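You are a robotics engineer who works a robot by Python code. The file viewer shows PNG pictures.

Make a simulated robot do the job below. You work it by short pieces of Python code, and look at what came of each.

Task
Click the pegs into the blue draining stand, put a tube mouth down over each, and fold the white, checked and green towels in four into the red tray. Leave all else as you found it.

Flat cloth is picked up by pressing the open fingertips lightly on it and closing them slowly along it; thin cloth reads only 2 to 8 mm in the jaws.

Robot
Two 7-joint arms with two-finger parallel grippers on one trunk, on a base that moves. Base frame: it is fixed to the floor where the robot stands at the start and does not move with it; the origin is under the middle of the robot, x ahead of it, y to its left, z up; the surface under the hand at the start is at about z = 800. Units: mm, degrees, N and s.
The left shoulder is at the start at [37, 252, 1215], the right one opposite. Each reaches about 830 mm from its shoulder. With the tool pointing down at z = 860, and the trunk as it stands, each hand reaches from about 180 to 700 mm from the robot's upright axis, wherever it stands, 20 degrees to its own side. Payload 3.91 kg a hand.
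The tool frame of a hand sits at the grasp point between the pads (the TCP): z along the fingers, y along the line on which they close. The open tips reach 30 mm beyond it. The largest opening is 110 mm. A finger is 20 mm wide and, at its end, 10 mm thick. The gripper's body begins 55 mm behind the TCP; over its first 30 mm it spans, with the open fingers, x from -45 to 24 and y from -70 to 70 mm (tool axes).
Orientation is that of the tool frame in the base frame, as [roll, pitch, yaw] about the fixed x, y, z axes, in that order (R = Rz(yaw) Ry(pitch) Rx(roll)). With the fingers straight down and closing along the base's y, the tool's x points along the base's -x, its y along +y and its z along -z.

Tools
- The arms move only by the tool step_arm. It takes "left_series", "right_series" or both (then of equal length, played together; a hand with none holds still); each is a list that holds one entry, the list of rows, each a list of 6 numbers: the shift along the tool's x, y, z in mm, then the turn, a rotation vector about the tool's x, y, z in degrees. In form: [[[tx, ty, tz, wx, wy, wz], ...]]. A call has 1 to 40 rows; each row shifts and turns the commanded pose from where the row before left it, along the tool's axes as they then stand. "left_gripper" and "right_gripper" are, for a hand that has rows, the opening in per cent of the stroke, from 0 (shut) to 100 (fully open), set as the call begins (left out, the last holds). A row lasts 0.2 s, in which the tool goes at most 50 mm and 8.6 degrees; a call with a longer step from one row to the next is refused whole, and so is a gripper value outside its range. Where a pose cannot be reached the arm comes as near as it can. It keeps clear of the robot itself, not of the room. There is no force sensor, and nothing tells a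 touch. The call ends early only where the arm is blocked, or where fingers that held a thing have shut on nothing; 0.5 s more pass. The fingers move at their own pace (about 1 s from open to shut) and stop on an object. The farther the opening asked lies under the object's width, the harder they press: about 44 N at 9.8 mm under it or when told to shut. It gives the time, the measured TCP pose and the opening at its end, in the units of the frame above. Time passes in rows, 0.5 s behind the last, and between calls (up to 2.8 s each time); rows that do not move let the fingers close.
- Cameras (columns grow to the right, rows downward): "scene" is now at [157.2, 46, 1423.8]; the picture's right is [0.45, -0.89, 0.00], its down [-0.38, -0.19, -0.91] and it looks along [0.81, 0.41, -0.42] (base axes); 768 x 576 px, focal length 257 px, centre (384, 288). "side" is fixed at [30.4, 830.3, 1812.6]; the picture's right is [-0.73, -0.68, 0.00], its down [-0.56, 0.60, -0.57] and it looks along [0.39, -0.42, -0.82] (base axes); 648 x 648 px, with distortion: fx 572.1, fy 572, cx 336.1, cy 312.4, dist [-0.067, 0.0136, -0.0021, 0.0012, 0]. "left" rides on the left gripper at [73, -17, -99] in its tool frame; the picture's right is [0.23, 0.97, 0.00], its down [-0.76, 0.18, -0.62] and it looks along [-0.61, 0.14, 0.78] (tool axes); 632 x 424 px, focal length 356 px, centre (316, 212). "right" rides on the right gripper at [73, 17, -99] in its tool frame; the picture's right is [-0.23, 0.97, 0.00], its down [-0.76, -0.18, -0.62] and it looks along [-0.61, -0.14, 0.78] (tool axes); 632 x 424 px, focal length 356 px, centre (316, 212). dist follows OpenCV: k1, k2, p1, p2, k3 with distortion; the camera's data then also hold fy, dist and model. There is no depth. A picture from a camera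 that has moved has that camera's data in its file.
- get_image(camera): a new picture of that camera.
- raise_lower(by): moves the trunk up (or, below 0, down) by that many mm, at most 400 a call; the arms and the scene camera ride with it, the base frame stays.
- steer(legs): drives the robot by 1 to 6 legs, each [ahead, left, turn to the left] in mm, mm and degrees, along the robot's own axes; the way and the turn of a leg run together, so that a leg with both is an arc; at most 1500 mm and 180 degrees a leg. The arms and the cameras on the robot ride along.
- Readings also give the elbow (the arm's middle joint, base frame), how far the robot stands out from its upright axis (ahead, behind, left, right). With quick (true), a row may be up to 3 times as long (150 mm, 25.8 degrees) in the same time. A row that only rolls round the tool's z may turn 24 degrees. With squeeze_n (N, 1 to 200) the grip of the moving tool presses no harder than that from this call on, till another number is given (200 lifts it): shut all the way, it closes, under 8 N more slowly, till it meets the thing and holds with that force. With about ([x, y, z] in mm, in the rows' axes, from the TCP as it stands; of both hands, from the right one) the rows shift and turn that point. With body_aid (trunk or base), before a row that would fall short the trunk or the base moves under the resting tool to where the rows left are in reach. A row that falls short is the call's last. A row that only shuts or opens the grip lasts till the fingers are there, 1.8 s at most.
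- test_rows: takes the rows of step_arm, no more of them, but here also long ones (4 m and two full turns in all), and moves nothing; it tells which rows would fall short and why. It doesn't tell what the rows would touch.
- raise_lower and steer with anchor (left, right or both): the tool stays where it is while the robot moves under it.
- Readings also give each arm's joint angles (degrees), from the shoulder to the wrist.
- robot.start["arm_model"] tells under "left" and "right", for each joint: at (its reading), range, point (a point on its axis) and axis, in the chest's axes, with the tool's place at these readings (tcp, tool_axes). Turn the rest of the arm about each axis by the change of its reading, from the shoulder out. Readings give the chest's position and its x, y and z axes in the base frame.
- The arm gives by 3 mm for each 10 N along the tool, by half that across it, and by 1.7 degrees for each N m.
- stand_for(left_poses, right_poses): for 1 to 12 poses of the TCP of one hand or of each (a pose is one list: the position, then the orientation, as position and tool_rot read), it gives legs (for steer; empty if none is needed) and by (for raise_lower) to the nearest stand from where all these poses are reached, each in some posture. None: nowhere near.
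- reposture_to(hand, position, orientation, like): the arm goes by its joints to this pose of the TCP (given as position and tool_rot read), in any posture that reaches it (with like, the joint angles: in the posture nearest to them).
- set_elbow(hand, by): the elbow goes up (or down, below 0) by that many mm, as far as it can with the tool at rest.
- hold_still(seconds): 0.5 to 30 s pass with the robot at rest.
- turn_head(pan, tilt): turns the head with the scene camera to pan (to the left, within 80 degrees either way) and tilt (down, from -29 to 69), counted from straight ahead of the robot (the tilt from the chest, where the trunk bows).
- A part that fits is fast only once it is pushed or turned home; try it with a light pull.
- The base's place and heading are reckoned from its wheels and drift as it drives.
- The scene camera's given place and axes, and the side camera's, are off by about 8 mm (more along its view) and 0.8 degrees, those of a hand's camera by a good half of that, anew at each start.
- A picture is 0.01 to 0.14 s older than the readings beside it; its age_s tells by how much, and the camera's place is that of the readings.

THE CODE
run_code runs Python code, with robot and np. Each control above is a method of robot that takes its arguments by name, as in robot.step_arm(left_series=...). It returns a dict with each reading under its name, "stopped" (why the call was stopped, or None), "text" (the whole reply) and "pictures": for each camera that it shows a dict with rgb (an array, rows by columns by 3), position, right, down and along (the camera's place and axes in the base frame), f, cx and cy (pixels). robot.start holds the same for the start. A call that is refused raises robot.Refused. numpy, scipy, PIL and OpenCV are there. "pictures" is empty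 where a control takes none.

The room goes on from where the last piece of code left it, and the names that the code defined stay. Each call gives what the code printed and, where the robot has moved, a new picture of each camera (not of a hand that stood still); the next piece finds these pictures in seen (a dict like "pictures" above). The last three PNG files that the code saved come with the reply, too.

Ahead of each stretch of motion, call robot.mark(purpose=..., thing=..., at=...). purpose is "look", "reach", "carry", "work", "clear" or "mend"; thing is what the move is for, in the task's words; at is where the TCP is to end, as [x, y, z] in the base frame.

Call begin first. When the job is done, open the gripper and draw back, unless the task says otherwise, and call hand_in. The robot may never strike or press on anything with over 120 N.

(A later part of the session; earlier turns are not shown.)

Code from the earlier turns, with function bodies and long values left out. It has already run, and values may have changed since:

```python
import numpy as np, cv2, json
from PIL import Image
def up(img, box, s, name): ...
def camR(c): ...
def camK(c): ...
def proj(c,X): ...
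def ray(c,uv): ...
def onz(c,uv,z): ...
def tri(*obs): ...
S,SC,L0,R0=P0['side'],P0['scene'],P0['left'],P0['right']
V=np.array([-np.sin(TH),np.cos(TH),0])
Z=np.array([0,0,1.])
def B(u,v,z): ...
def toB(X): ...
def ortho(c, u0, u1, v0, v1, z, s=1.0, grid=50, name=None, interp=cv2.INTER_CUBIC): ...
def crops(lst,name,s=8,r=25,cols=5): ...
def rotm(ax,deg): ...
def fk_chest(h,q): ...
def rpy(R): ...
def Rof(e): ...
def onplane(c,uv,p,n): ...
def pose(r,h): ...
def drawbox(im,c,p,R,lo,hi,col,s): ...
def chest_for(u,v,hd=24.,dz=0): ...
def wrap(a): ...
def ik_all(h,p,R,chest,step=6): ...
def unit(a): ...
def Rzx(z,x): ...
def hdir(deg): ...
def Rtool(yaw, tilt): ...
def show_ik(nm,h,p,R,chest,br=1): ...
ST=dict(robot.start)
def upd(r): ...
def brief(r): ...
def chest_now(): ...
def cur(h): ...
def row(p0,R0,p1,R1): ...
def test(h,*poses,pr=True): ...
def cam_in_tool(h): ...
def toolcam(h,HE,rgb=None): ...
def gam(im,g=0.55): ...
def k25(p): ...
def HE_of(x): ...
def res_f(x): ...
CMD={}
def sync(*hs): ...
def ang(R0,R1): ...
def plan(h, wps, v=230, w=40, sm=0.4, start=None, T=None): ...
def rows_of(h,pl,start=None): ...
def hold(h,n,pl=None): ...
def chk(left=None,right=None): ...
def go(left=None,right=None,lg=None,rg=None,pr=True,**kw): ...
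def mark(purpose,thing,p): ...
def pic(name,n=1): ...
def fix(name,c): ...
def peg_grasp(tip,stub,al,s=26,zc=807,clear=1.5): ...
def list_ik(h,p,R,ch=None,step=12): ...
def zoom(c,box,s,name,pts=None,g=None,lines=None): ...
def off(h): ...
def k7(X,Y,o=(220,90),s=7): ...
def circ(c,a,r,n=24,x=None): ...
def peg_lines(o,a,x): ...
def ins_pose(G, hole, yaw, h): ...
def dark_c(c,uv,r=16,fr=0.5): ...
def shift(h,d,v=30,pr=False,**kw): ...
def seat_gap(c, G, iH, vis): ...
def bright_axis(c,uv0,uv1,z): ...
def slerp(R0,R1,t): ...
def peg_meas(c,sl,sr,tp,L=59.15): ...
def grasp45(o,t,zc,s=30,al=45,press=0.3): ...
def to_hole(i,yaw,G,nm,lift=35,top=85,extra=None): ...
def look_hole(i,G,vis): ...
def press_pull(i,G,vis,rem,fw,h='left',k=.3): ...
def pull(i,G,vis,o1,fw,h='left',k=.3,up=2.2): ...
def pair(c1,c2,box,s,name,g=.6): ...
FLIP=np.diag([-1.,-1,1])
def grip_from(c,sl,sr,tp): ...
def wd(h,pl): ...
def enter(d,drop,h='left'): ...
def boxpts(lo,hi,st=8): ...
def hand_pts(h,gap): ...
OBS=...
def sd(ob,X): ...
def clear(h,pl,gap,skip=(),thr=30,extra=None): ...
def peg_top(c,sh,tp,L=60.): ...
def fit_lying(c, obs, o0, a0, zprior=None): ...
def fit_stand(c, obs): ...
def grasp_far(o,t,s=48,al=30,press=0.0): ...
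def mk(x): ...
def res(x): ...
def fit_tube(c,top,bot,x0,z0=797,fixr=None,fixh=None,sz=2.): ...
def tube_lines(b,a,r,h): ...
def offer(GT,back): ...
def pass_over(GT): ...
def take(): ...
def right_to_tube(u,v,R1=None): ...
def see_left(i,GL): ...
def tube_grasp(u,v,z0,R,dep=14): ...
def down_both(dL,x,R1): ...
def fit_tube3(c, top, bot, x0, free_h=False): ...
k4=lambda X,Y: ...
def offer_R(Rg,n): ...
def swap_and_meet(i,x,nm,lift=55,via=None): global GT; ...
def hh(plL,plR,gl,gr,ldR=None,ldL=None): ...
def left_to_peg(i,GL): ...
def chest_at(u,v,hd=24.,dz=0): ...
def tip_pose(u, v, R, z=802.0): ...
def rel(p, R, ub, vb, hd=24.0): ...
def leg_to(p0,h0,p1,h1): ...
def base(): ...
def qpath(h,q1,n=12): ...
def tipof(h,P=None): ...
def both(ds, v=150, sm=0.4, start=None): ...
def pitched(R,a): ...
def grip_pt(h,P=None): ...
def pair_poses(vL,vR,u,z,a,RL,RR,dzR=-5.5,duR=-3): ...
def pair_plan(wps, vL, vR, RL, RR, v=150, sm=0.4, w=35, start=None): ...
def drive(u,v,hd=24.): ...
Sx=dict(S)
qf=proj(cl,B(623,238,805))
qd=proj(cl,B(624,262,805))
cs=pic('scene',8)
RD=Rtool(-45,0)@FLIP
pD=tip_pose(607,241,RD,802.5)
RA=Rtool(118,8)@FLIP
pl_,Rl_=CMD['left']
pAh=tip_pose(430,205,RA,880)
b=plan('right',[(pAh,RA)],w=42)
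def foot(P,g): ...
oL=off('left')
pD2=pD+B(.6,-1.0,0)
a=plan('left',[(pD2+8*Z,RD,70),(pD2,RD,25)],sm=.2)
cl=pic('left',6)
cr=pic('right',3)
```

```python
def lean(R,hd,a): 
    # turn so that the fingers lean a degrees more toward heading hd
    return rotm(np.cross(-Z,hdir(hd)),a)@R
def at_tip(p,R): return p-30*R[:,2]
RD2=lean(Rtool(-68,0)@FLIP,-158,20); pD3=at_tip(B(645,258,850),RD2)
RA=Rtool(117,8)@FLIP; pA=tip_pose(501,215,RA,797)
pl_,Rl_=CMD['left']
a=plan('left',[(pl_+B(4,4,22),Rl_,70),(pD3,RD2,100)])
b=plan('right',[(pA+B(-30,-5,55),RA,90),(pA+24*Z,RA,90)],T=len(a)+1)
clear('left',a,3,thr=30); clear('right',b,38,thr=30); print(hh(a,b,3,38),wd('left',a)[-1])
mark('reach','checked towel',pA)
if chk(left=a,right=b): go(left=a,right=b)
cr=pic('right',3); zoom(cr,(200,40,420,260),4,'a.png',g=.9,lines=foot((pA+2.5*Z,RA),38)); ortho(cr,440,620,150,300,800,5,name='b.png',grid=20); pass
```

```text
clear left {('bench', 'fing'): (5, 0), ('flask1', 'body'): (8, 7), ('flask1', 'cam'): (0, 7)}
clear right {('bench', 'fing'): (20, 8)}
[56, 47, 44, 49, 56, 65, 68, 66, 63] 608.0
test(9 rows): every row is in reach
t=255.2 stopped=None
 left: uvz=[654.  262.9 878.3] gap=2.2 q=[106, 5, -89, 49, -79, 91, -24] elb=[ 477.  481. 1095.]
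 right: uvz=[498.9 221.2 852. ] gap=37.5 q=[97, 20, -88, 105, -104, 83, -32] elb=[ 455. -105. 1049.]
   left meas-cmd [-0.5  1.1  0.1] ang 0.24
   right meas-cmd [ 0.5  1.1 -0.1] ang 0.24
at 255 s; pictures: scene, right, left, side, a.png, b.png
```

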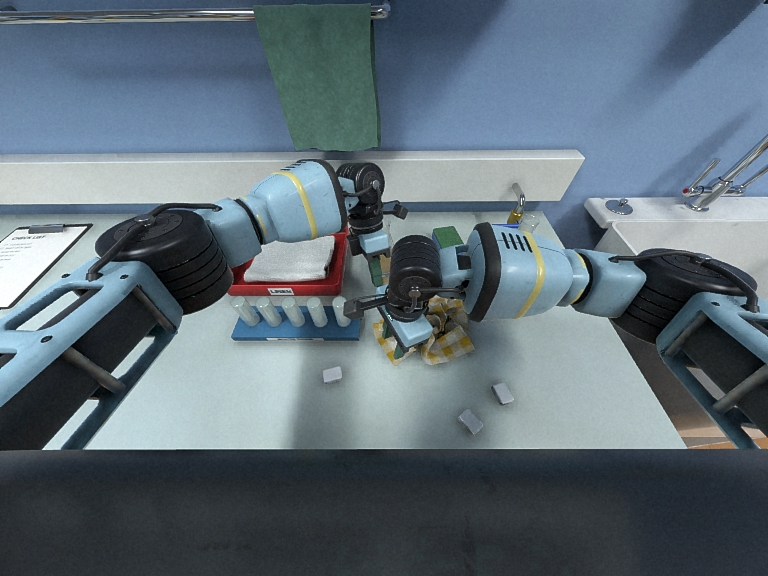

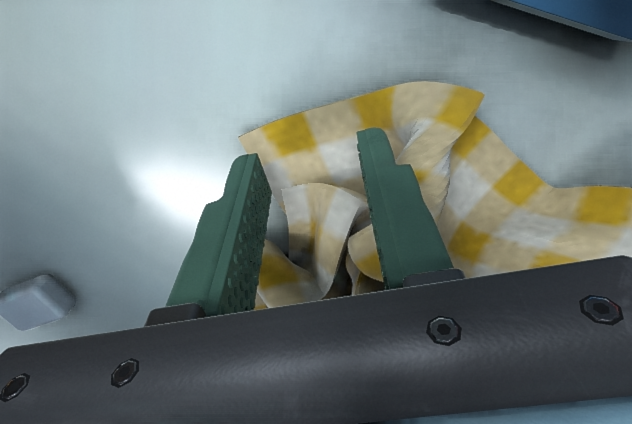

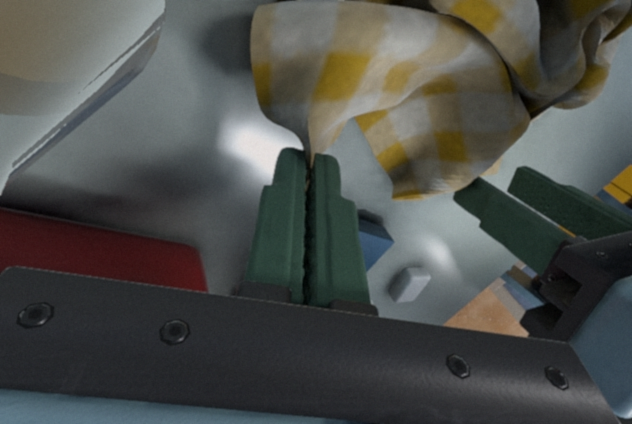

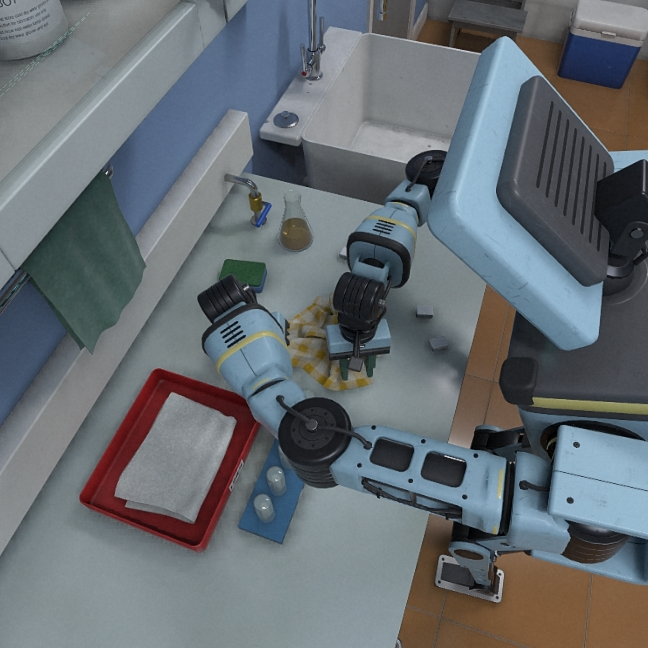

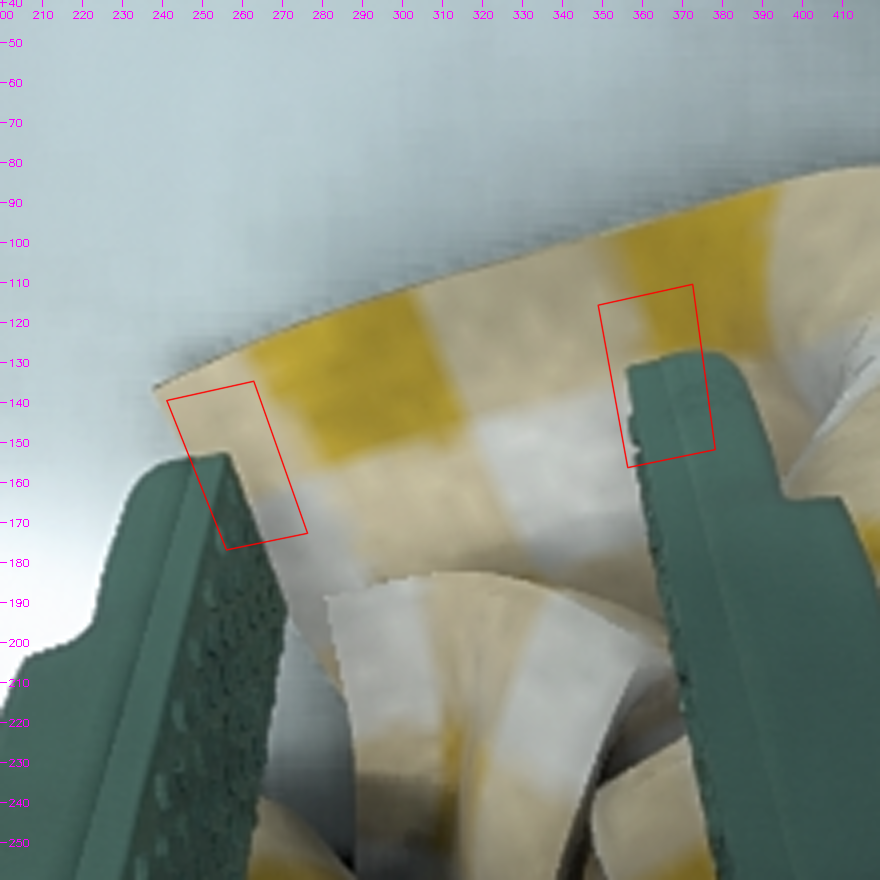

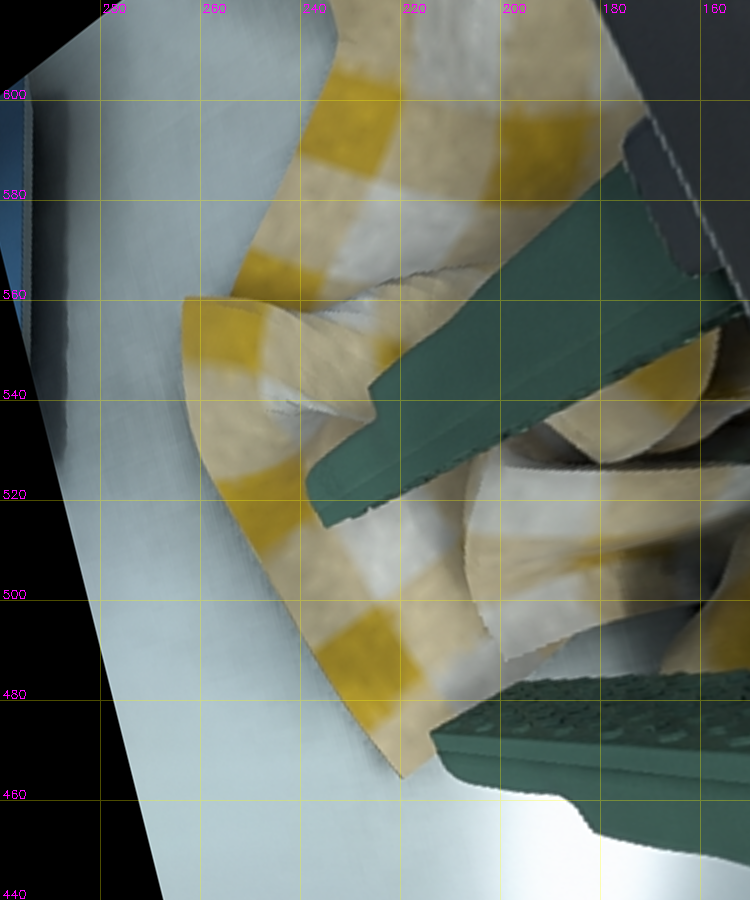

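```python
cl=pic('left',6); print(toB(cl['position']),OBS['flask1'])
F=B(750,244,802.5)
zoom(cl,(0,0,260,260),3.4,'a.png',g=.7,lines=[circ(F,Z,40,32),circ(F+28*Z,Z,40,32),circ(F+103*Z,Z,18,32)])
P=hand_pts('left',3); p,R=cur('left')
for part in ('cam','body'):
    X=toB(P[part]@R.T+p); d=sd(OBS['flask1'],X); print(part,d.min(),X[d.argmin()],P[part][d.argmin()])
cs=pic('scene',6); zoom(cs,(335,150,445,300),6,'b.png',lines=[circ(F+B(10,-5,0),Z,40,32),circ(F+B(10,-5,148),Z,18,32)])
print(toB(off('left')))
```

```text
[724.7 209.3 963.5] ('cyl', 750, 244, [(800, 40), (830, 40), (905, 18), (950, 18)])
cam -0.09208677408765453 [734.3 235.4 945.5] [ 56. -37. -85.]
body 9.92880050812835 [740.5 270.2 935.9] [ 26.  -58.  -82.5]
[-0.5  1.1  0.1]
at 255 s; pictures: a.png, b.png
```

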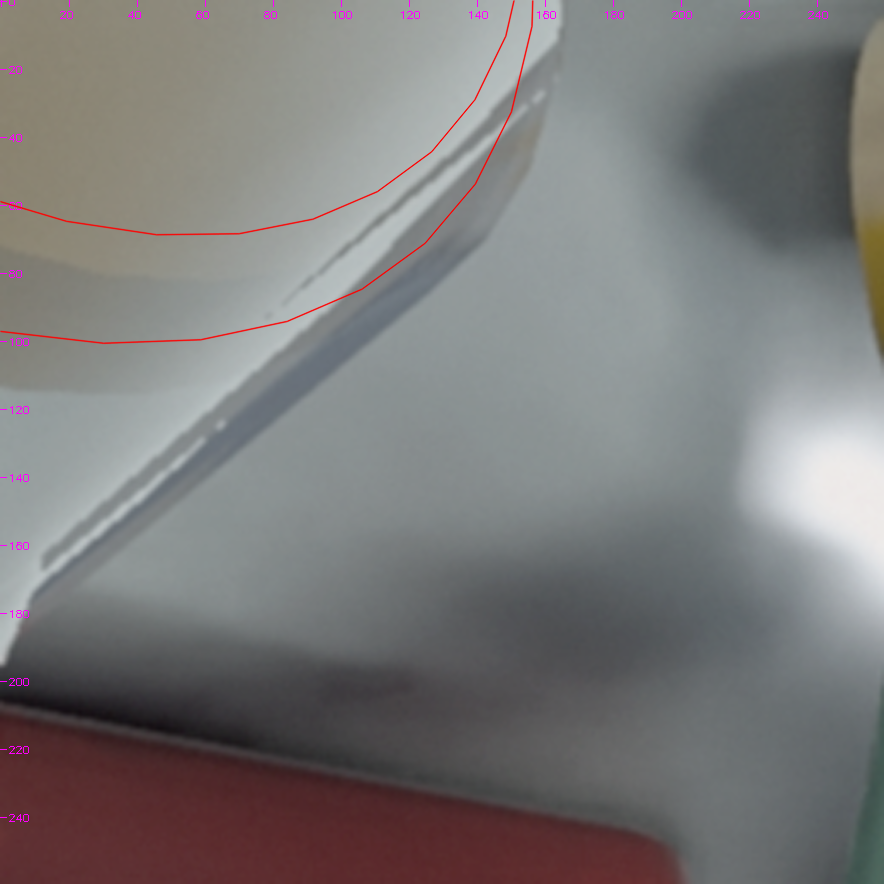

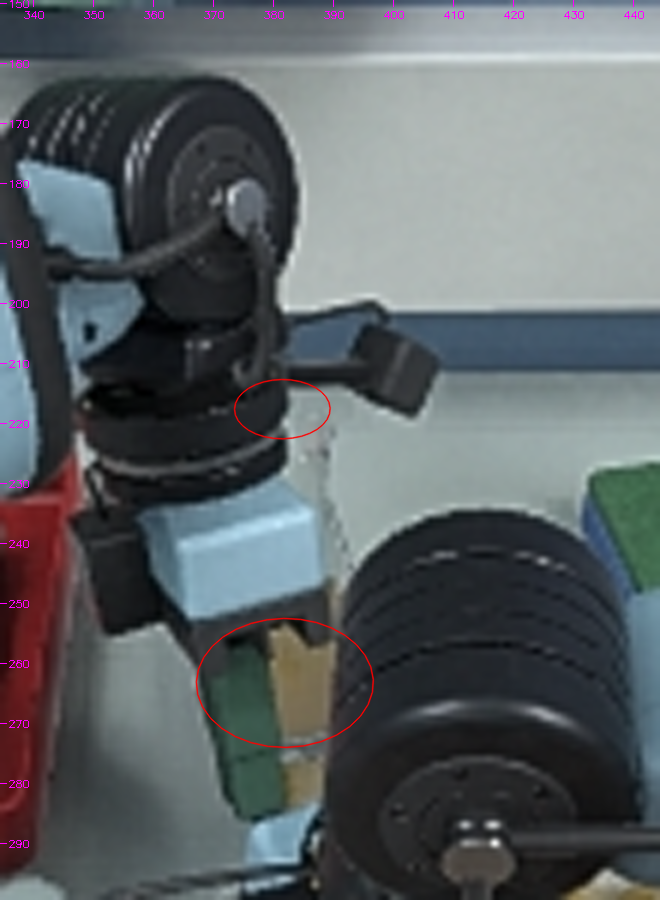

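```python
OBS['flask1']=('cyl',747,245,[(800,43),(830,43),(905,20),(952,20)])
oR=off('right'); pA2=pA+B(-.5,.5,0)
b=plan('right',[(pA2+8*Z,RA,70),(pA2,RA,25)],sm=.2)
if chk(right=b):
    go(right=b,pr=False); give=toB(off('right')-oR); print('give',give,tipof('right'))
    if .3<give[2]<5:
        p,R=CMD['right']; mark('work','checked towel',p); go(right=[(p-max(0,2.6-give[2])*Z,R)],rg=0,squeeze_n=30,pr=False); print('gap',ST['right_finger_gap'],toB(off('right')))
cr=pic('right',3); zoom(cr,(200,40,420,260),4,'a.png',g=.9); pass
```

```text
test(4 rows): every row is in reach
give [-0.2  0.6  1.8] [500.9 217.1 798.7]
gap 2.5 [0.5 2.  2.4]
at 258 s; pictures: scene, right, side, a.png
```

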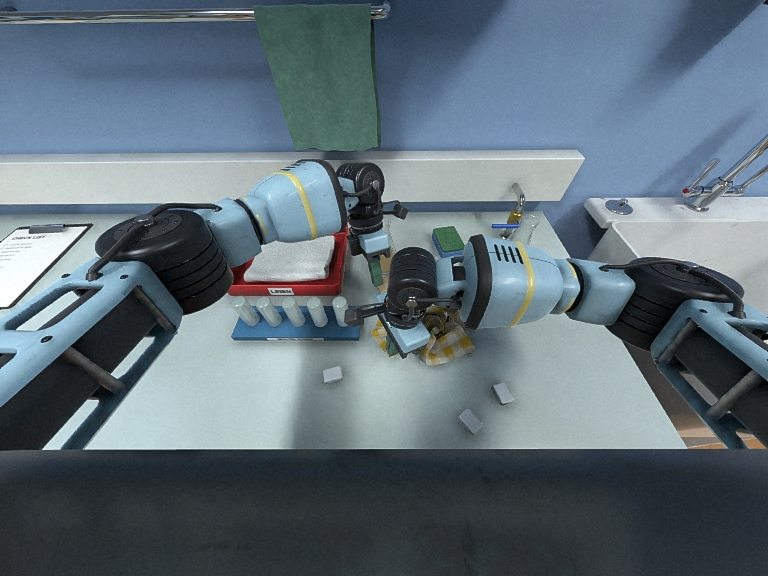

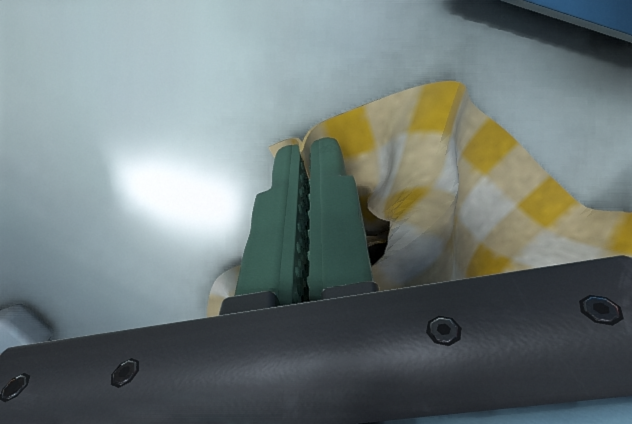

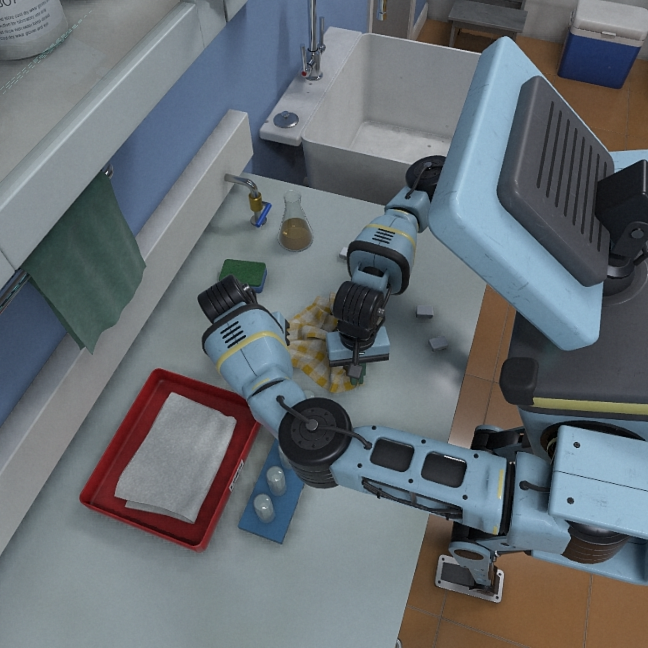

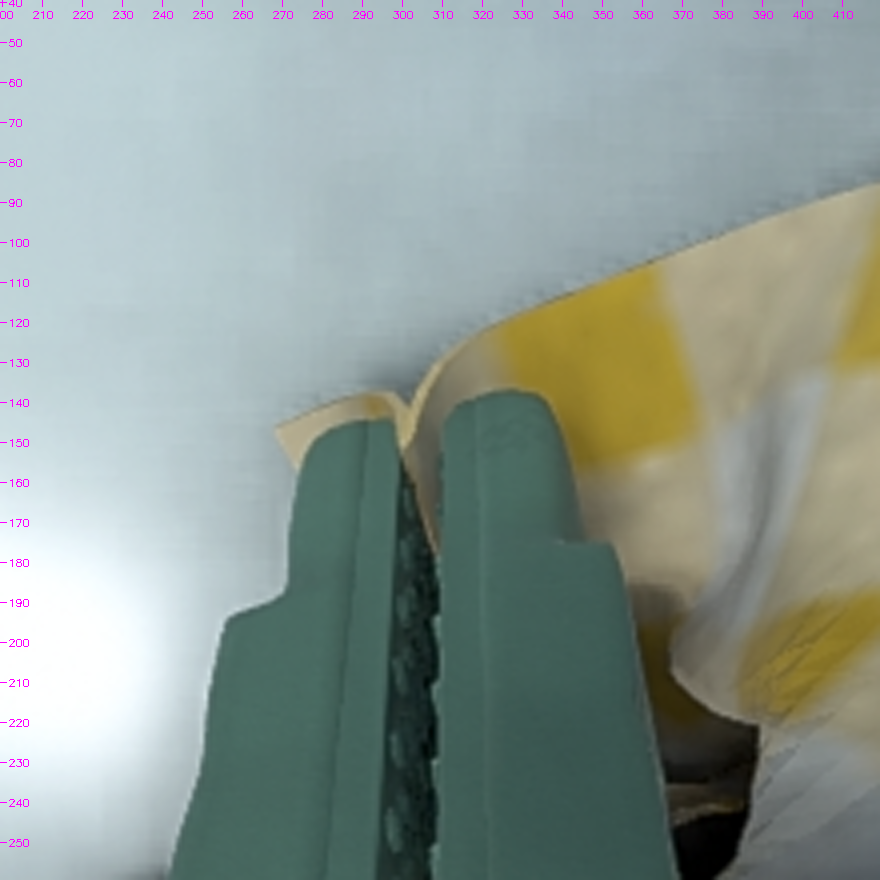

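```python
def cpose(u,v,z,phi,sep,tL,tR,fw=0,dzR=-6):
    c=B(u,v,z); e=hdir(phi)*sep/2
    RL=lean(Rtool(phi-90,tL)@FLIP,phi,fw); RR=lean(Rtool(phi+90,tR)@FLIP,phi,fw)
    return (at_tip(c+e,RL),RL),(at_tip(c-e+dzR*Z,RR),RR)
def sync_plan(L,Rr,v=150,w=38,sm=.4,start=None):
    # both hands pass their waypoints together; L, Rr: lists of (p,R[,speed])
    st=start or CMD; pl,Rl=st['left']; pr,Rr_=st['right']; A=[];Bb=[]
    for x,y in zip(L,Rr):
        s=x[2] if len(x)>2 else v
        dl,dr=np.linalg.norm(x[0]-pl),np.linalg.norm(y[0]-pr); al,ar=ang(Rl,x[1]),ang(Rr_,y[1])
        t=max(dl/s,dr/s,al/w,ar/w,1e-2)
        A.append((x[0],x[1],max(dl,1e-6)/t,max(al,1e-6)/t)); Bb.append((y[0],y[1],max(dr,1e-6)/t,max(ar,1e-6)/t)); pl,Rl=x[:2]; pr,Rr_=y[:2]
    a=plan('left',A,sm=sm,start=st['left']); b=plan('right',Bb,sm=sm,start=st['right']); n=max(len(a),len(b))
    return plan('left',A,sm=sm,start=st['left'],T=n),plan('right',Bb,sm=sm,start=st['right'],T=n)
def cplan(wps,fn=None,**kw):
    L=[];Rr=[]
    for wp in wps:
        s=[wp[1]] if isinstance(wp[0],tuple) else []; x,y=(fn or cpose)(*(wp[0] if s else wp)); L.append((*x,*s)); Rr.append((*y,*s))
    return sync_plan(L,Rr,**kw)
def safe(a,b,gl,gr,skip=(),lim=12,first=0,hl=15):
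    r={}
    if a: r.update({('L',)+k:v for k,v in clear('left',a[first:],gl,skip=skip,thr=30).items()})
    if b: r.update({('R',)+k:v for k,v in clear('right',b[first:],gr,skip=skip,thr=30).items()})
    bad={k:v for k,v in r.items() if v[0]<lim and k[1:]!=('bench','fing')}
    m=min(hh(a or hold('left',1),b or hold('right',1),gl,gr)); print('hands',m,'bad',bad)
    return chk(left=a,right=b) and not bad and m>=hl
print(toB(grip_pt('left')),toB(grip_pt('right')))
x,y=cpose(555,238,880,20,160,0,10); x=(at_tip(B(625,268,880),lean(x[1],-160,8)),lean(x[1],-160,8))
P=[cpose(545,222,980,22,165,12,22),cpose(545,215,1130,25,170,28,38),cpose(545,215,1265,25,172,45,55)]
a,b=sync_plan([(*x,80)]+[p[0] for p in P],[(*y,80)]+[p[1] for p in P],v=170)
clear('left',a[:4],3,thr=30); ok=safe(a,b,3,3,first=3)
for h,pp in zip(('left','right'),P[-1]): show_ik('top',h,*pp,chest_now())
```

```text
[645. 258. 850.] [496.  224.3 797.6]
clear left {('flask1', 'body'): (5, 0), ('flask1', 'cam'): (-2, 0)}
clear left {('flask1', 'body'): (18, 0), ('flask1', 'cam'): (25, 0)}
clear right {}
hands 49 bad {}
test(19 rows): every row is in reach
top left n 18 marg 37 [133.  29. -67.  89. -74.  76.   3.] elb [ 433.  622. 1256.] d 499 elb z 1138..1392
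top right n 29 marg 36 [129.  40. -67.  99. -33.  79. -42.] elb [ 409. -215. 1229.] d 461 elb z 1098..1384
at 258 s; pictures: scene, side
```

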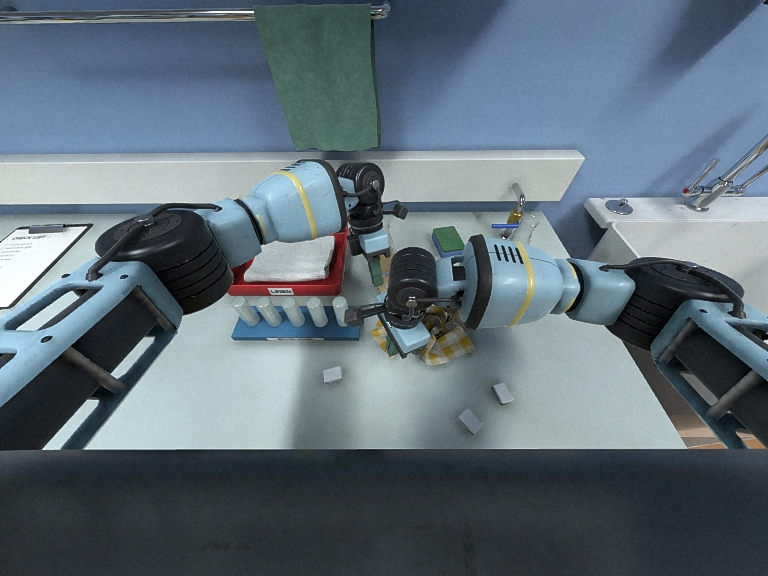

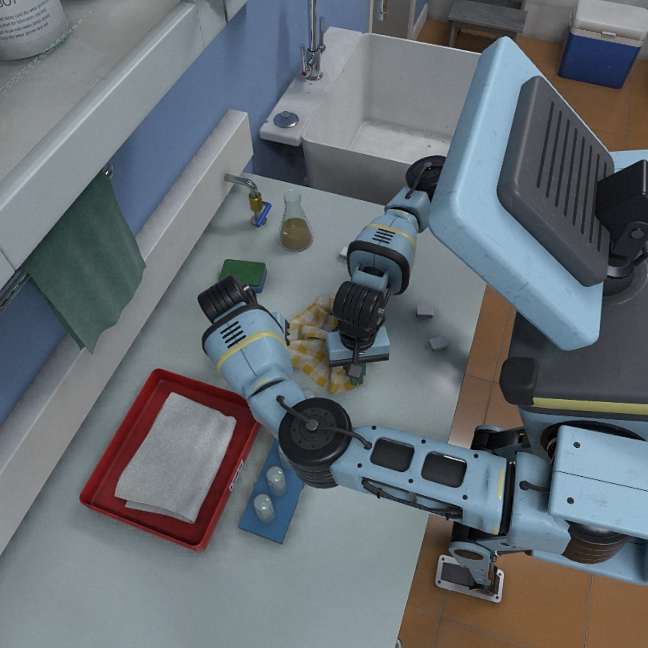

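```python
mark('work','checked towel',b[-1][0])
go(left=a,right=b)
cd=pic('side',4); zoom(cd,(200,180,460,460),3.3,'a.png',g=.85)
m=np.abs(cd['rgb'][300:375,210:262].astype(int)-S['rgb'][300:375,210:262]); Image.fromarray(cv2.resize(np.hstack([cd['rgb'][300:375,210:262],S['rgb'][300:375,210:262]]),None,fx=8,fy=8,interpolation=cv2.INTER_CUBIC)).save('b.png')
```

```text
t=262.3 stopped=None
 left: uvz=[ 614.1  273.5 1286.2] gap=2.2 q=[132, 29, -64, 89, -76, 78, 3] elb=[ 437.  621. 1248.]
 right: uvz=[ 477.3  158.  1276.3] gap=2.5 q=[115, 32, -46, 99, -47, 89, -30] elb=[ 442. -179. 1171.]
   left meas-cmd [ 0.1  2.9 -0. ] ang 0.37
   right meas-cmd [-0.1  1.6  0.1] ang 0.40
at 264 s; pictures: scene, right, left, side, a.png, b.png
```

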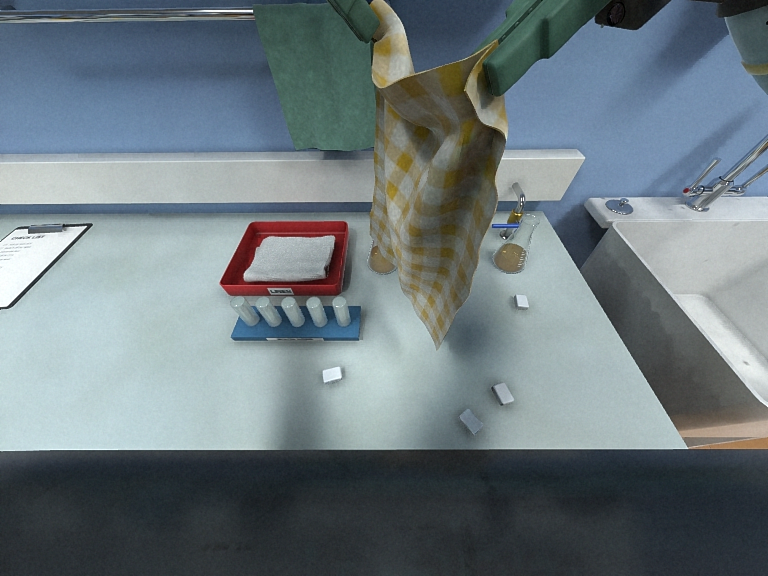

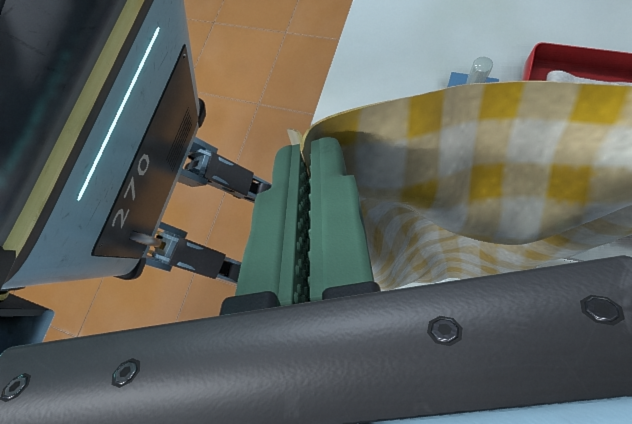

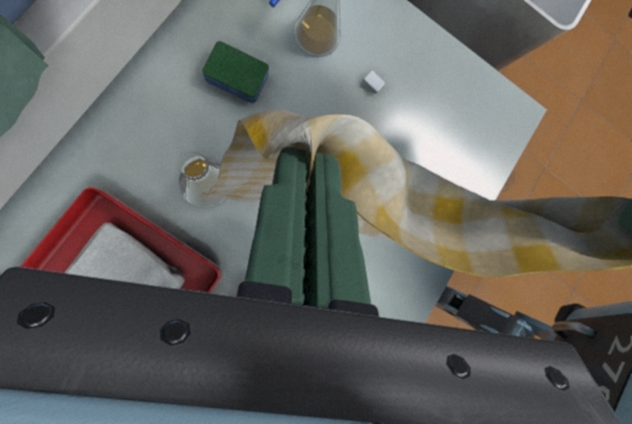

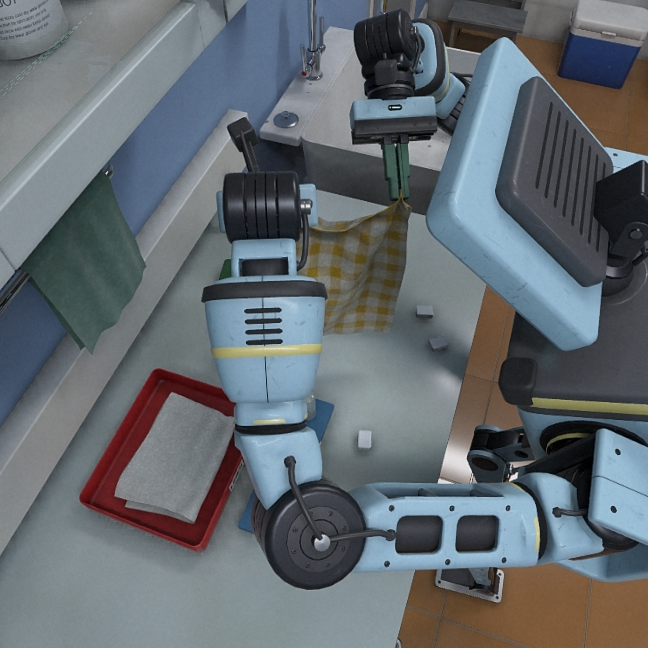

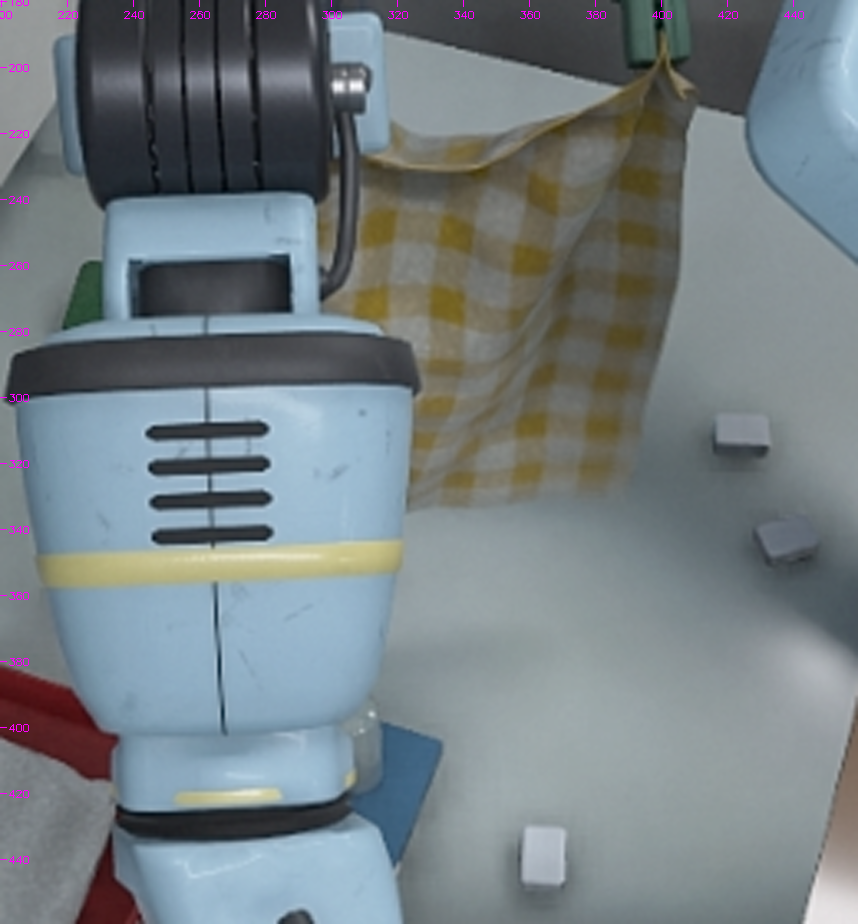

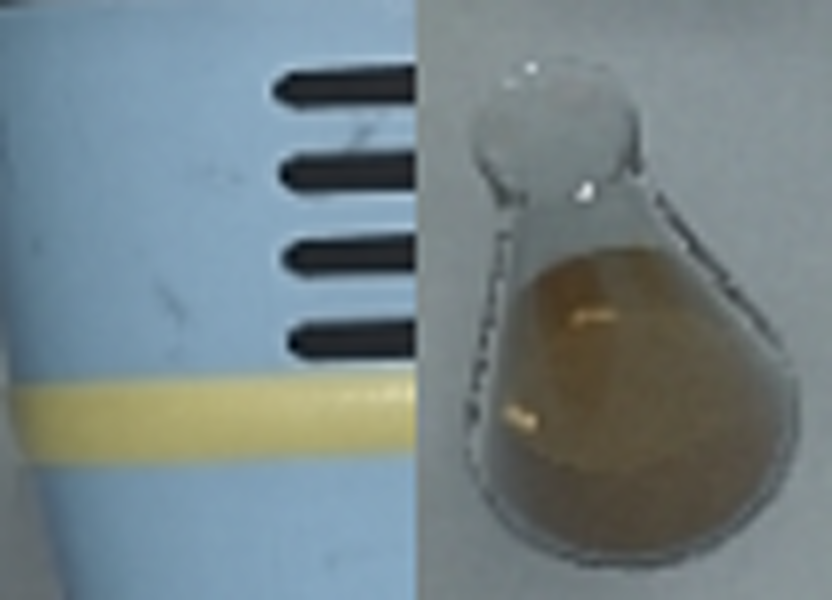

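```python
cs=pic('scene',6); cl=pic('left',6); cr=pic('right',3); cdx=dict(cd); cdx['position']=cd['position']+B(-6.5,9,0)
csx=dict(cs); 
X,e=tri((cs,(437.5,349)),(cdx,(391,329.5))); print('near low',toB(X),e)
X,e=tri((cs,(371,237)),(cl,(218,198))); print('far low',toB(X),e)
zoom(cs,(340,0,540,360),2.6,'a.png'); zoom(cl,(170,90,632,300),2.2,'b.png',g=.8); zoom(cr,(260,50,632,300),2.6,'c.png'); print(toB(grip_pt('left',cur('left'))),toB(grip_pt('right',cur('right'))))
```

```text
near low [459.9 145.4 898. ] [7.260288480163497, 7.2602884801636165]
far low [693.  262.3 950.2] [1.9233372917274163, 1.9233372917274634]
[ 623.   254.1 1265. ] [ 467.   180.2 1258.9]
at 265 s; pictures: a.png, b.png, c.png
```

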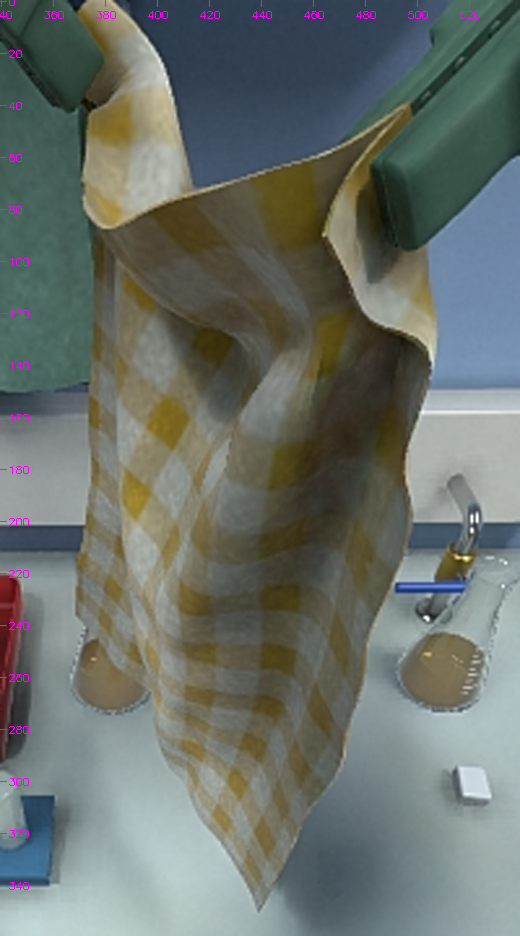

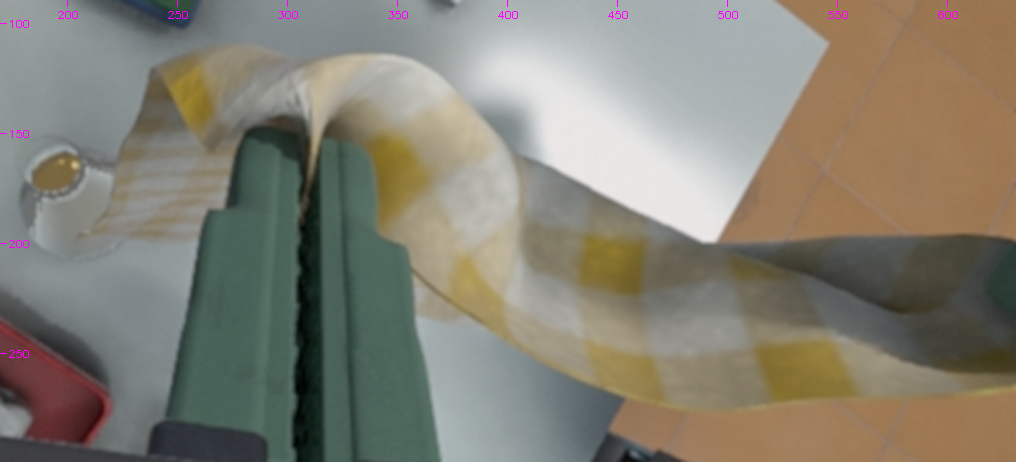

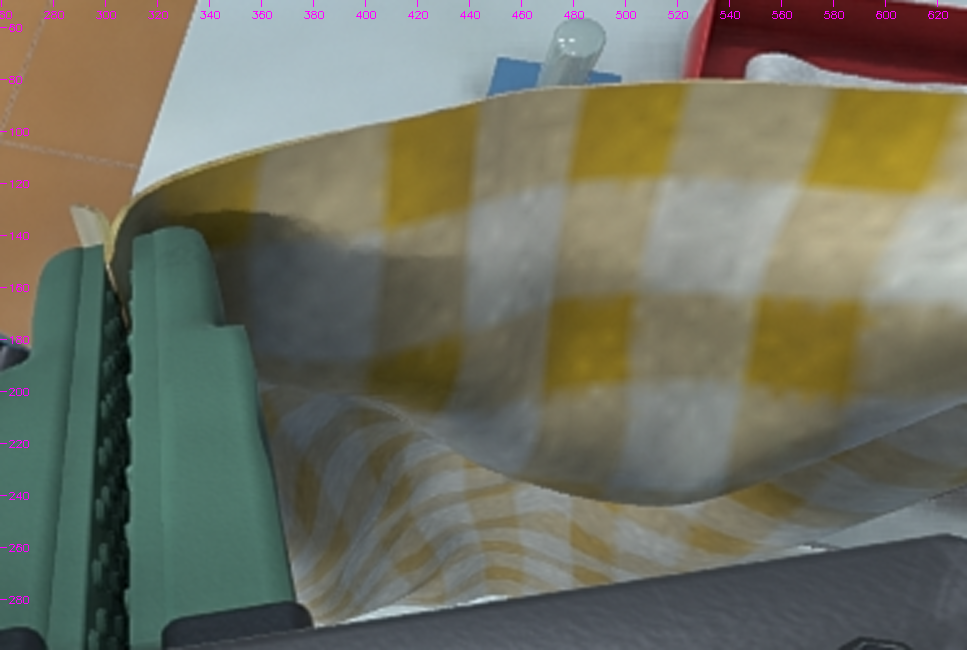

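```python
a,b=cplan([(510,225,1292,25,186,52,55)],v=90)
mark('carry','checked towel',CMD['right'][0]+600*V)
if safe(a,b,3,3,lim=20):
    go(left=a,right=b,pr=False); print(ST['left_finger_gap'],ST['right_finger_gap'])
    cs=pic('scene',3); cd=pic('side',3); zoom(cs,(330,0,560,380),2.4,'a.png'); zoom(cd,(260,180,460,380),4,'b.png')
```

```text
clear left {}
clear right {}
hands 114 bad {}
test(5 rows): every row is in reach
2.2 2.5
at 269 s; pictures: scene, right, left, side, a.png, b.png
```

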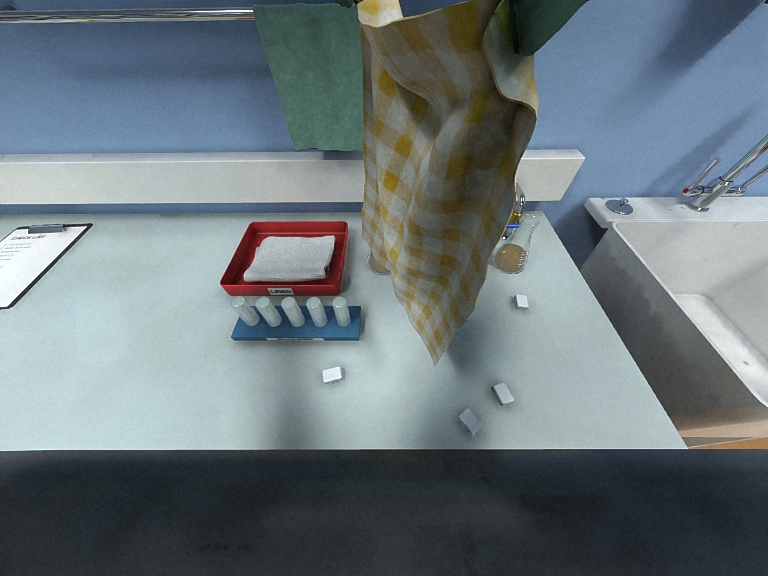

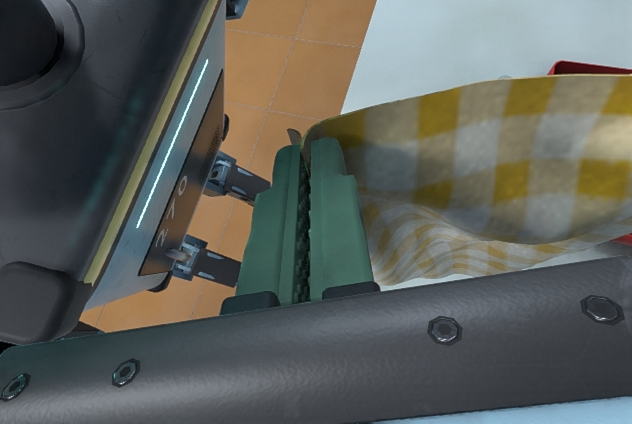

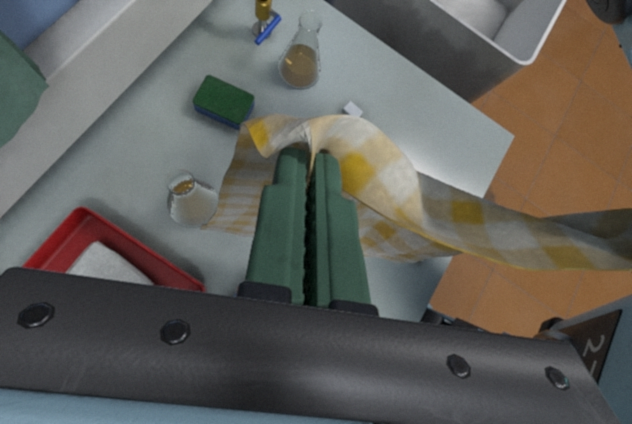

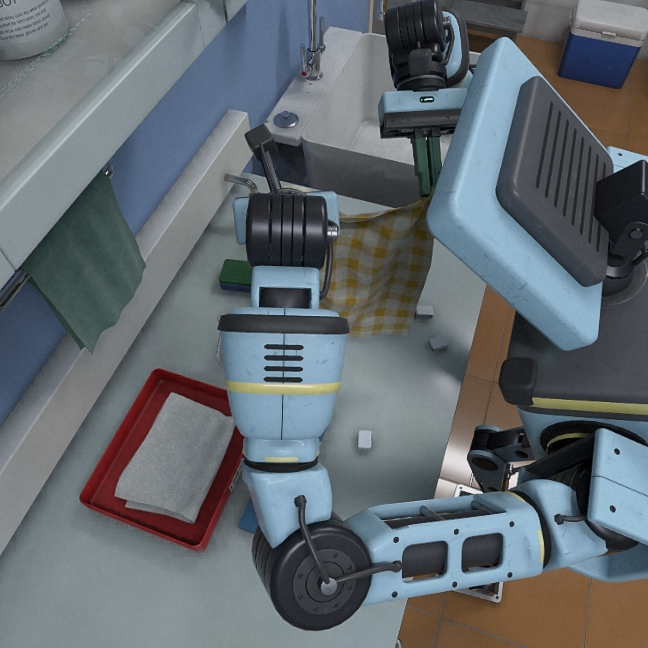

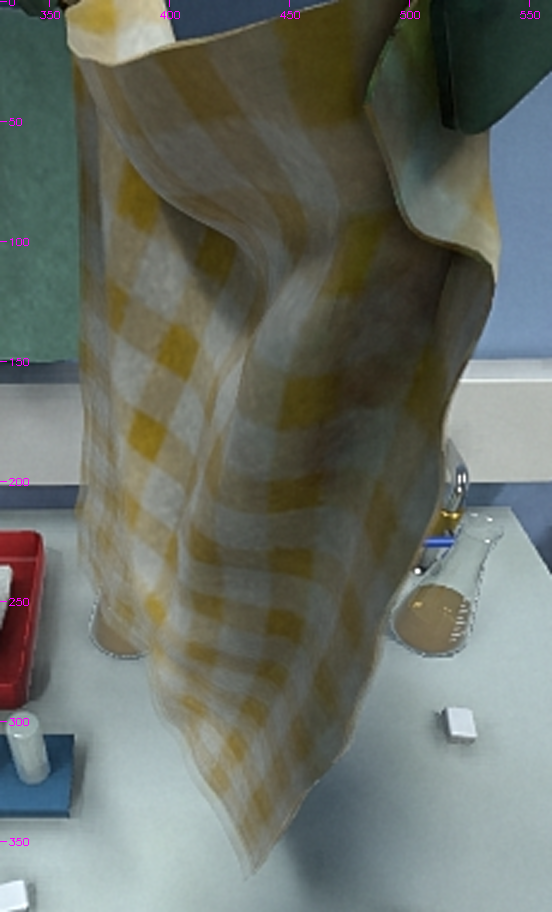

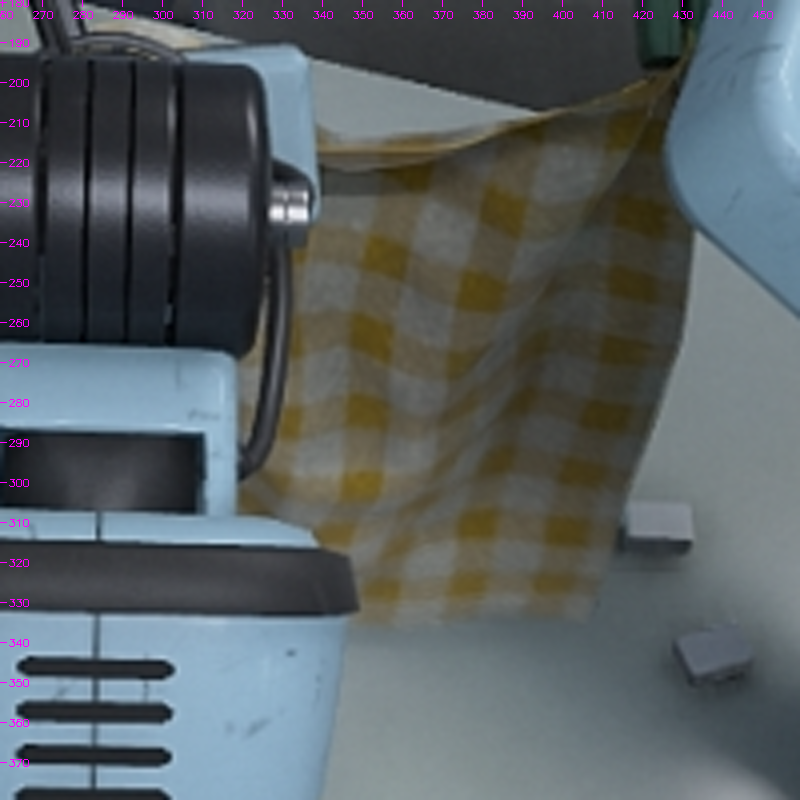

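```python
drive(88,830)
cd=pic('side',4); Image.fromarray(cv2.resize(np.hstack([cd['rgb'][300:375,210:262],S['rgb'][300:375,210:262]]),None,fx=8,fy=8,interpolation=cv2.INTER_CUBIC)).save('b.png')
print(toB(grip_pt('left')),toB(grip_pt('right')))
```

```text
None [ 89.5 820.    0. ] 24.0
t=274.4 stopped=None
 left: uvz=[ 582.3  878.6 1309.8] gap=2.2 q=[131, 34, -61, 97, -75, 73, 7] elb=[ 422. 1242. 1242.]
 right: uvz=[ 433.3  756.2 1302.8] gap=2.5 q=[119, 33, -45, 104, -44, 85, -24] elb=[ 435.  409. 1190.]
[ 592.2  857.2 1291.3] [ 423.1  778.6 1285.6]
at 276 s; pictures: scene, right, left, side, b.png
```

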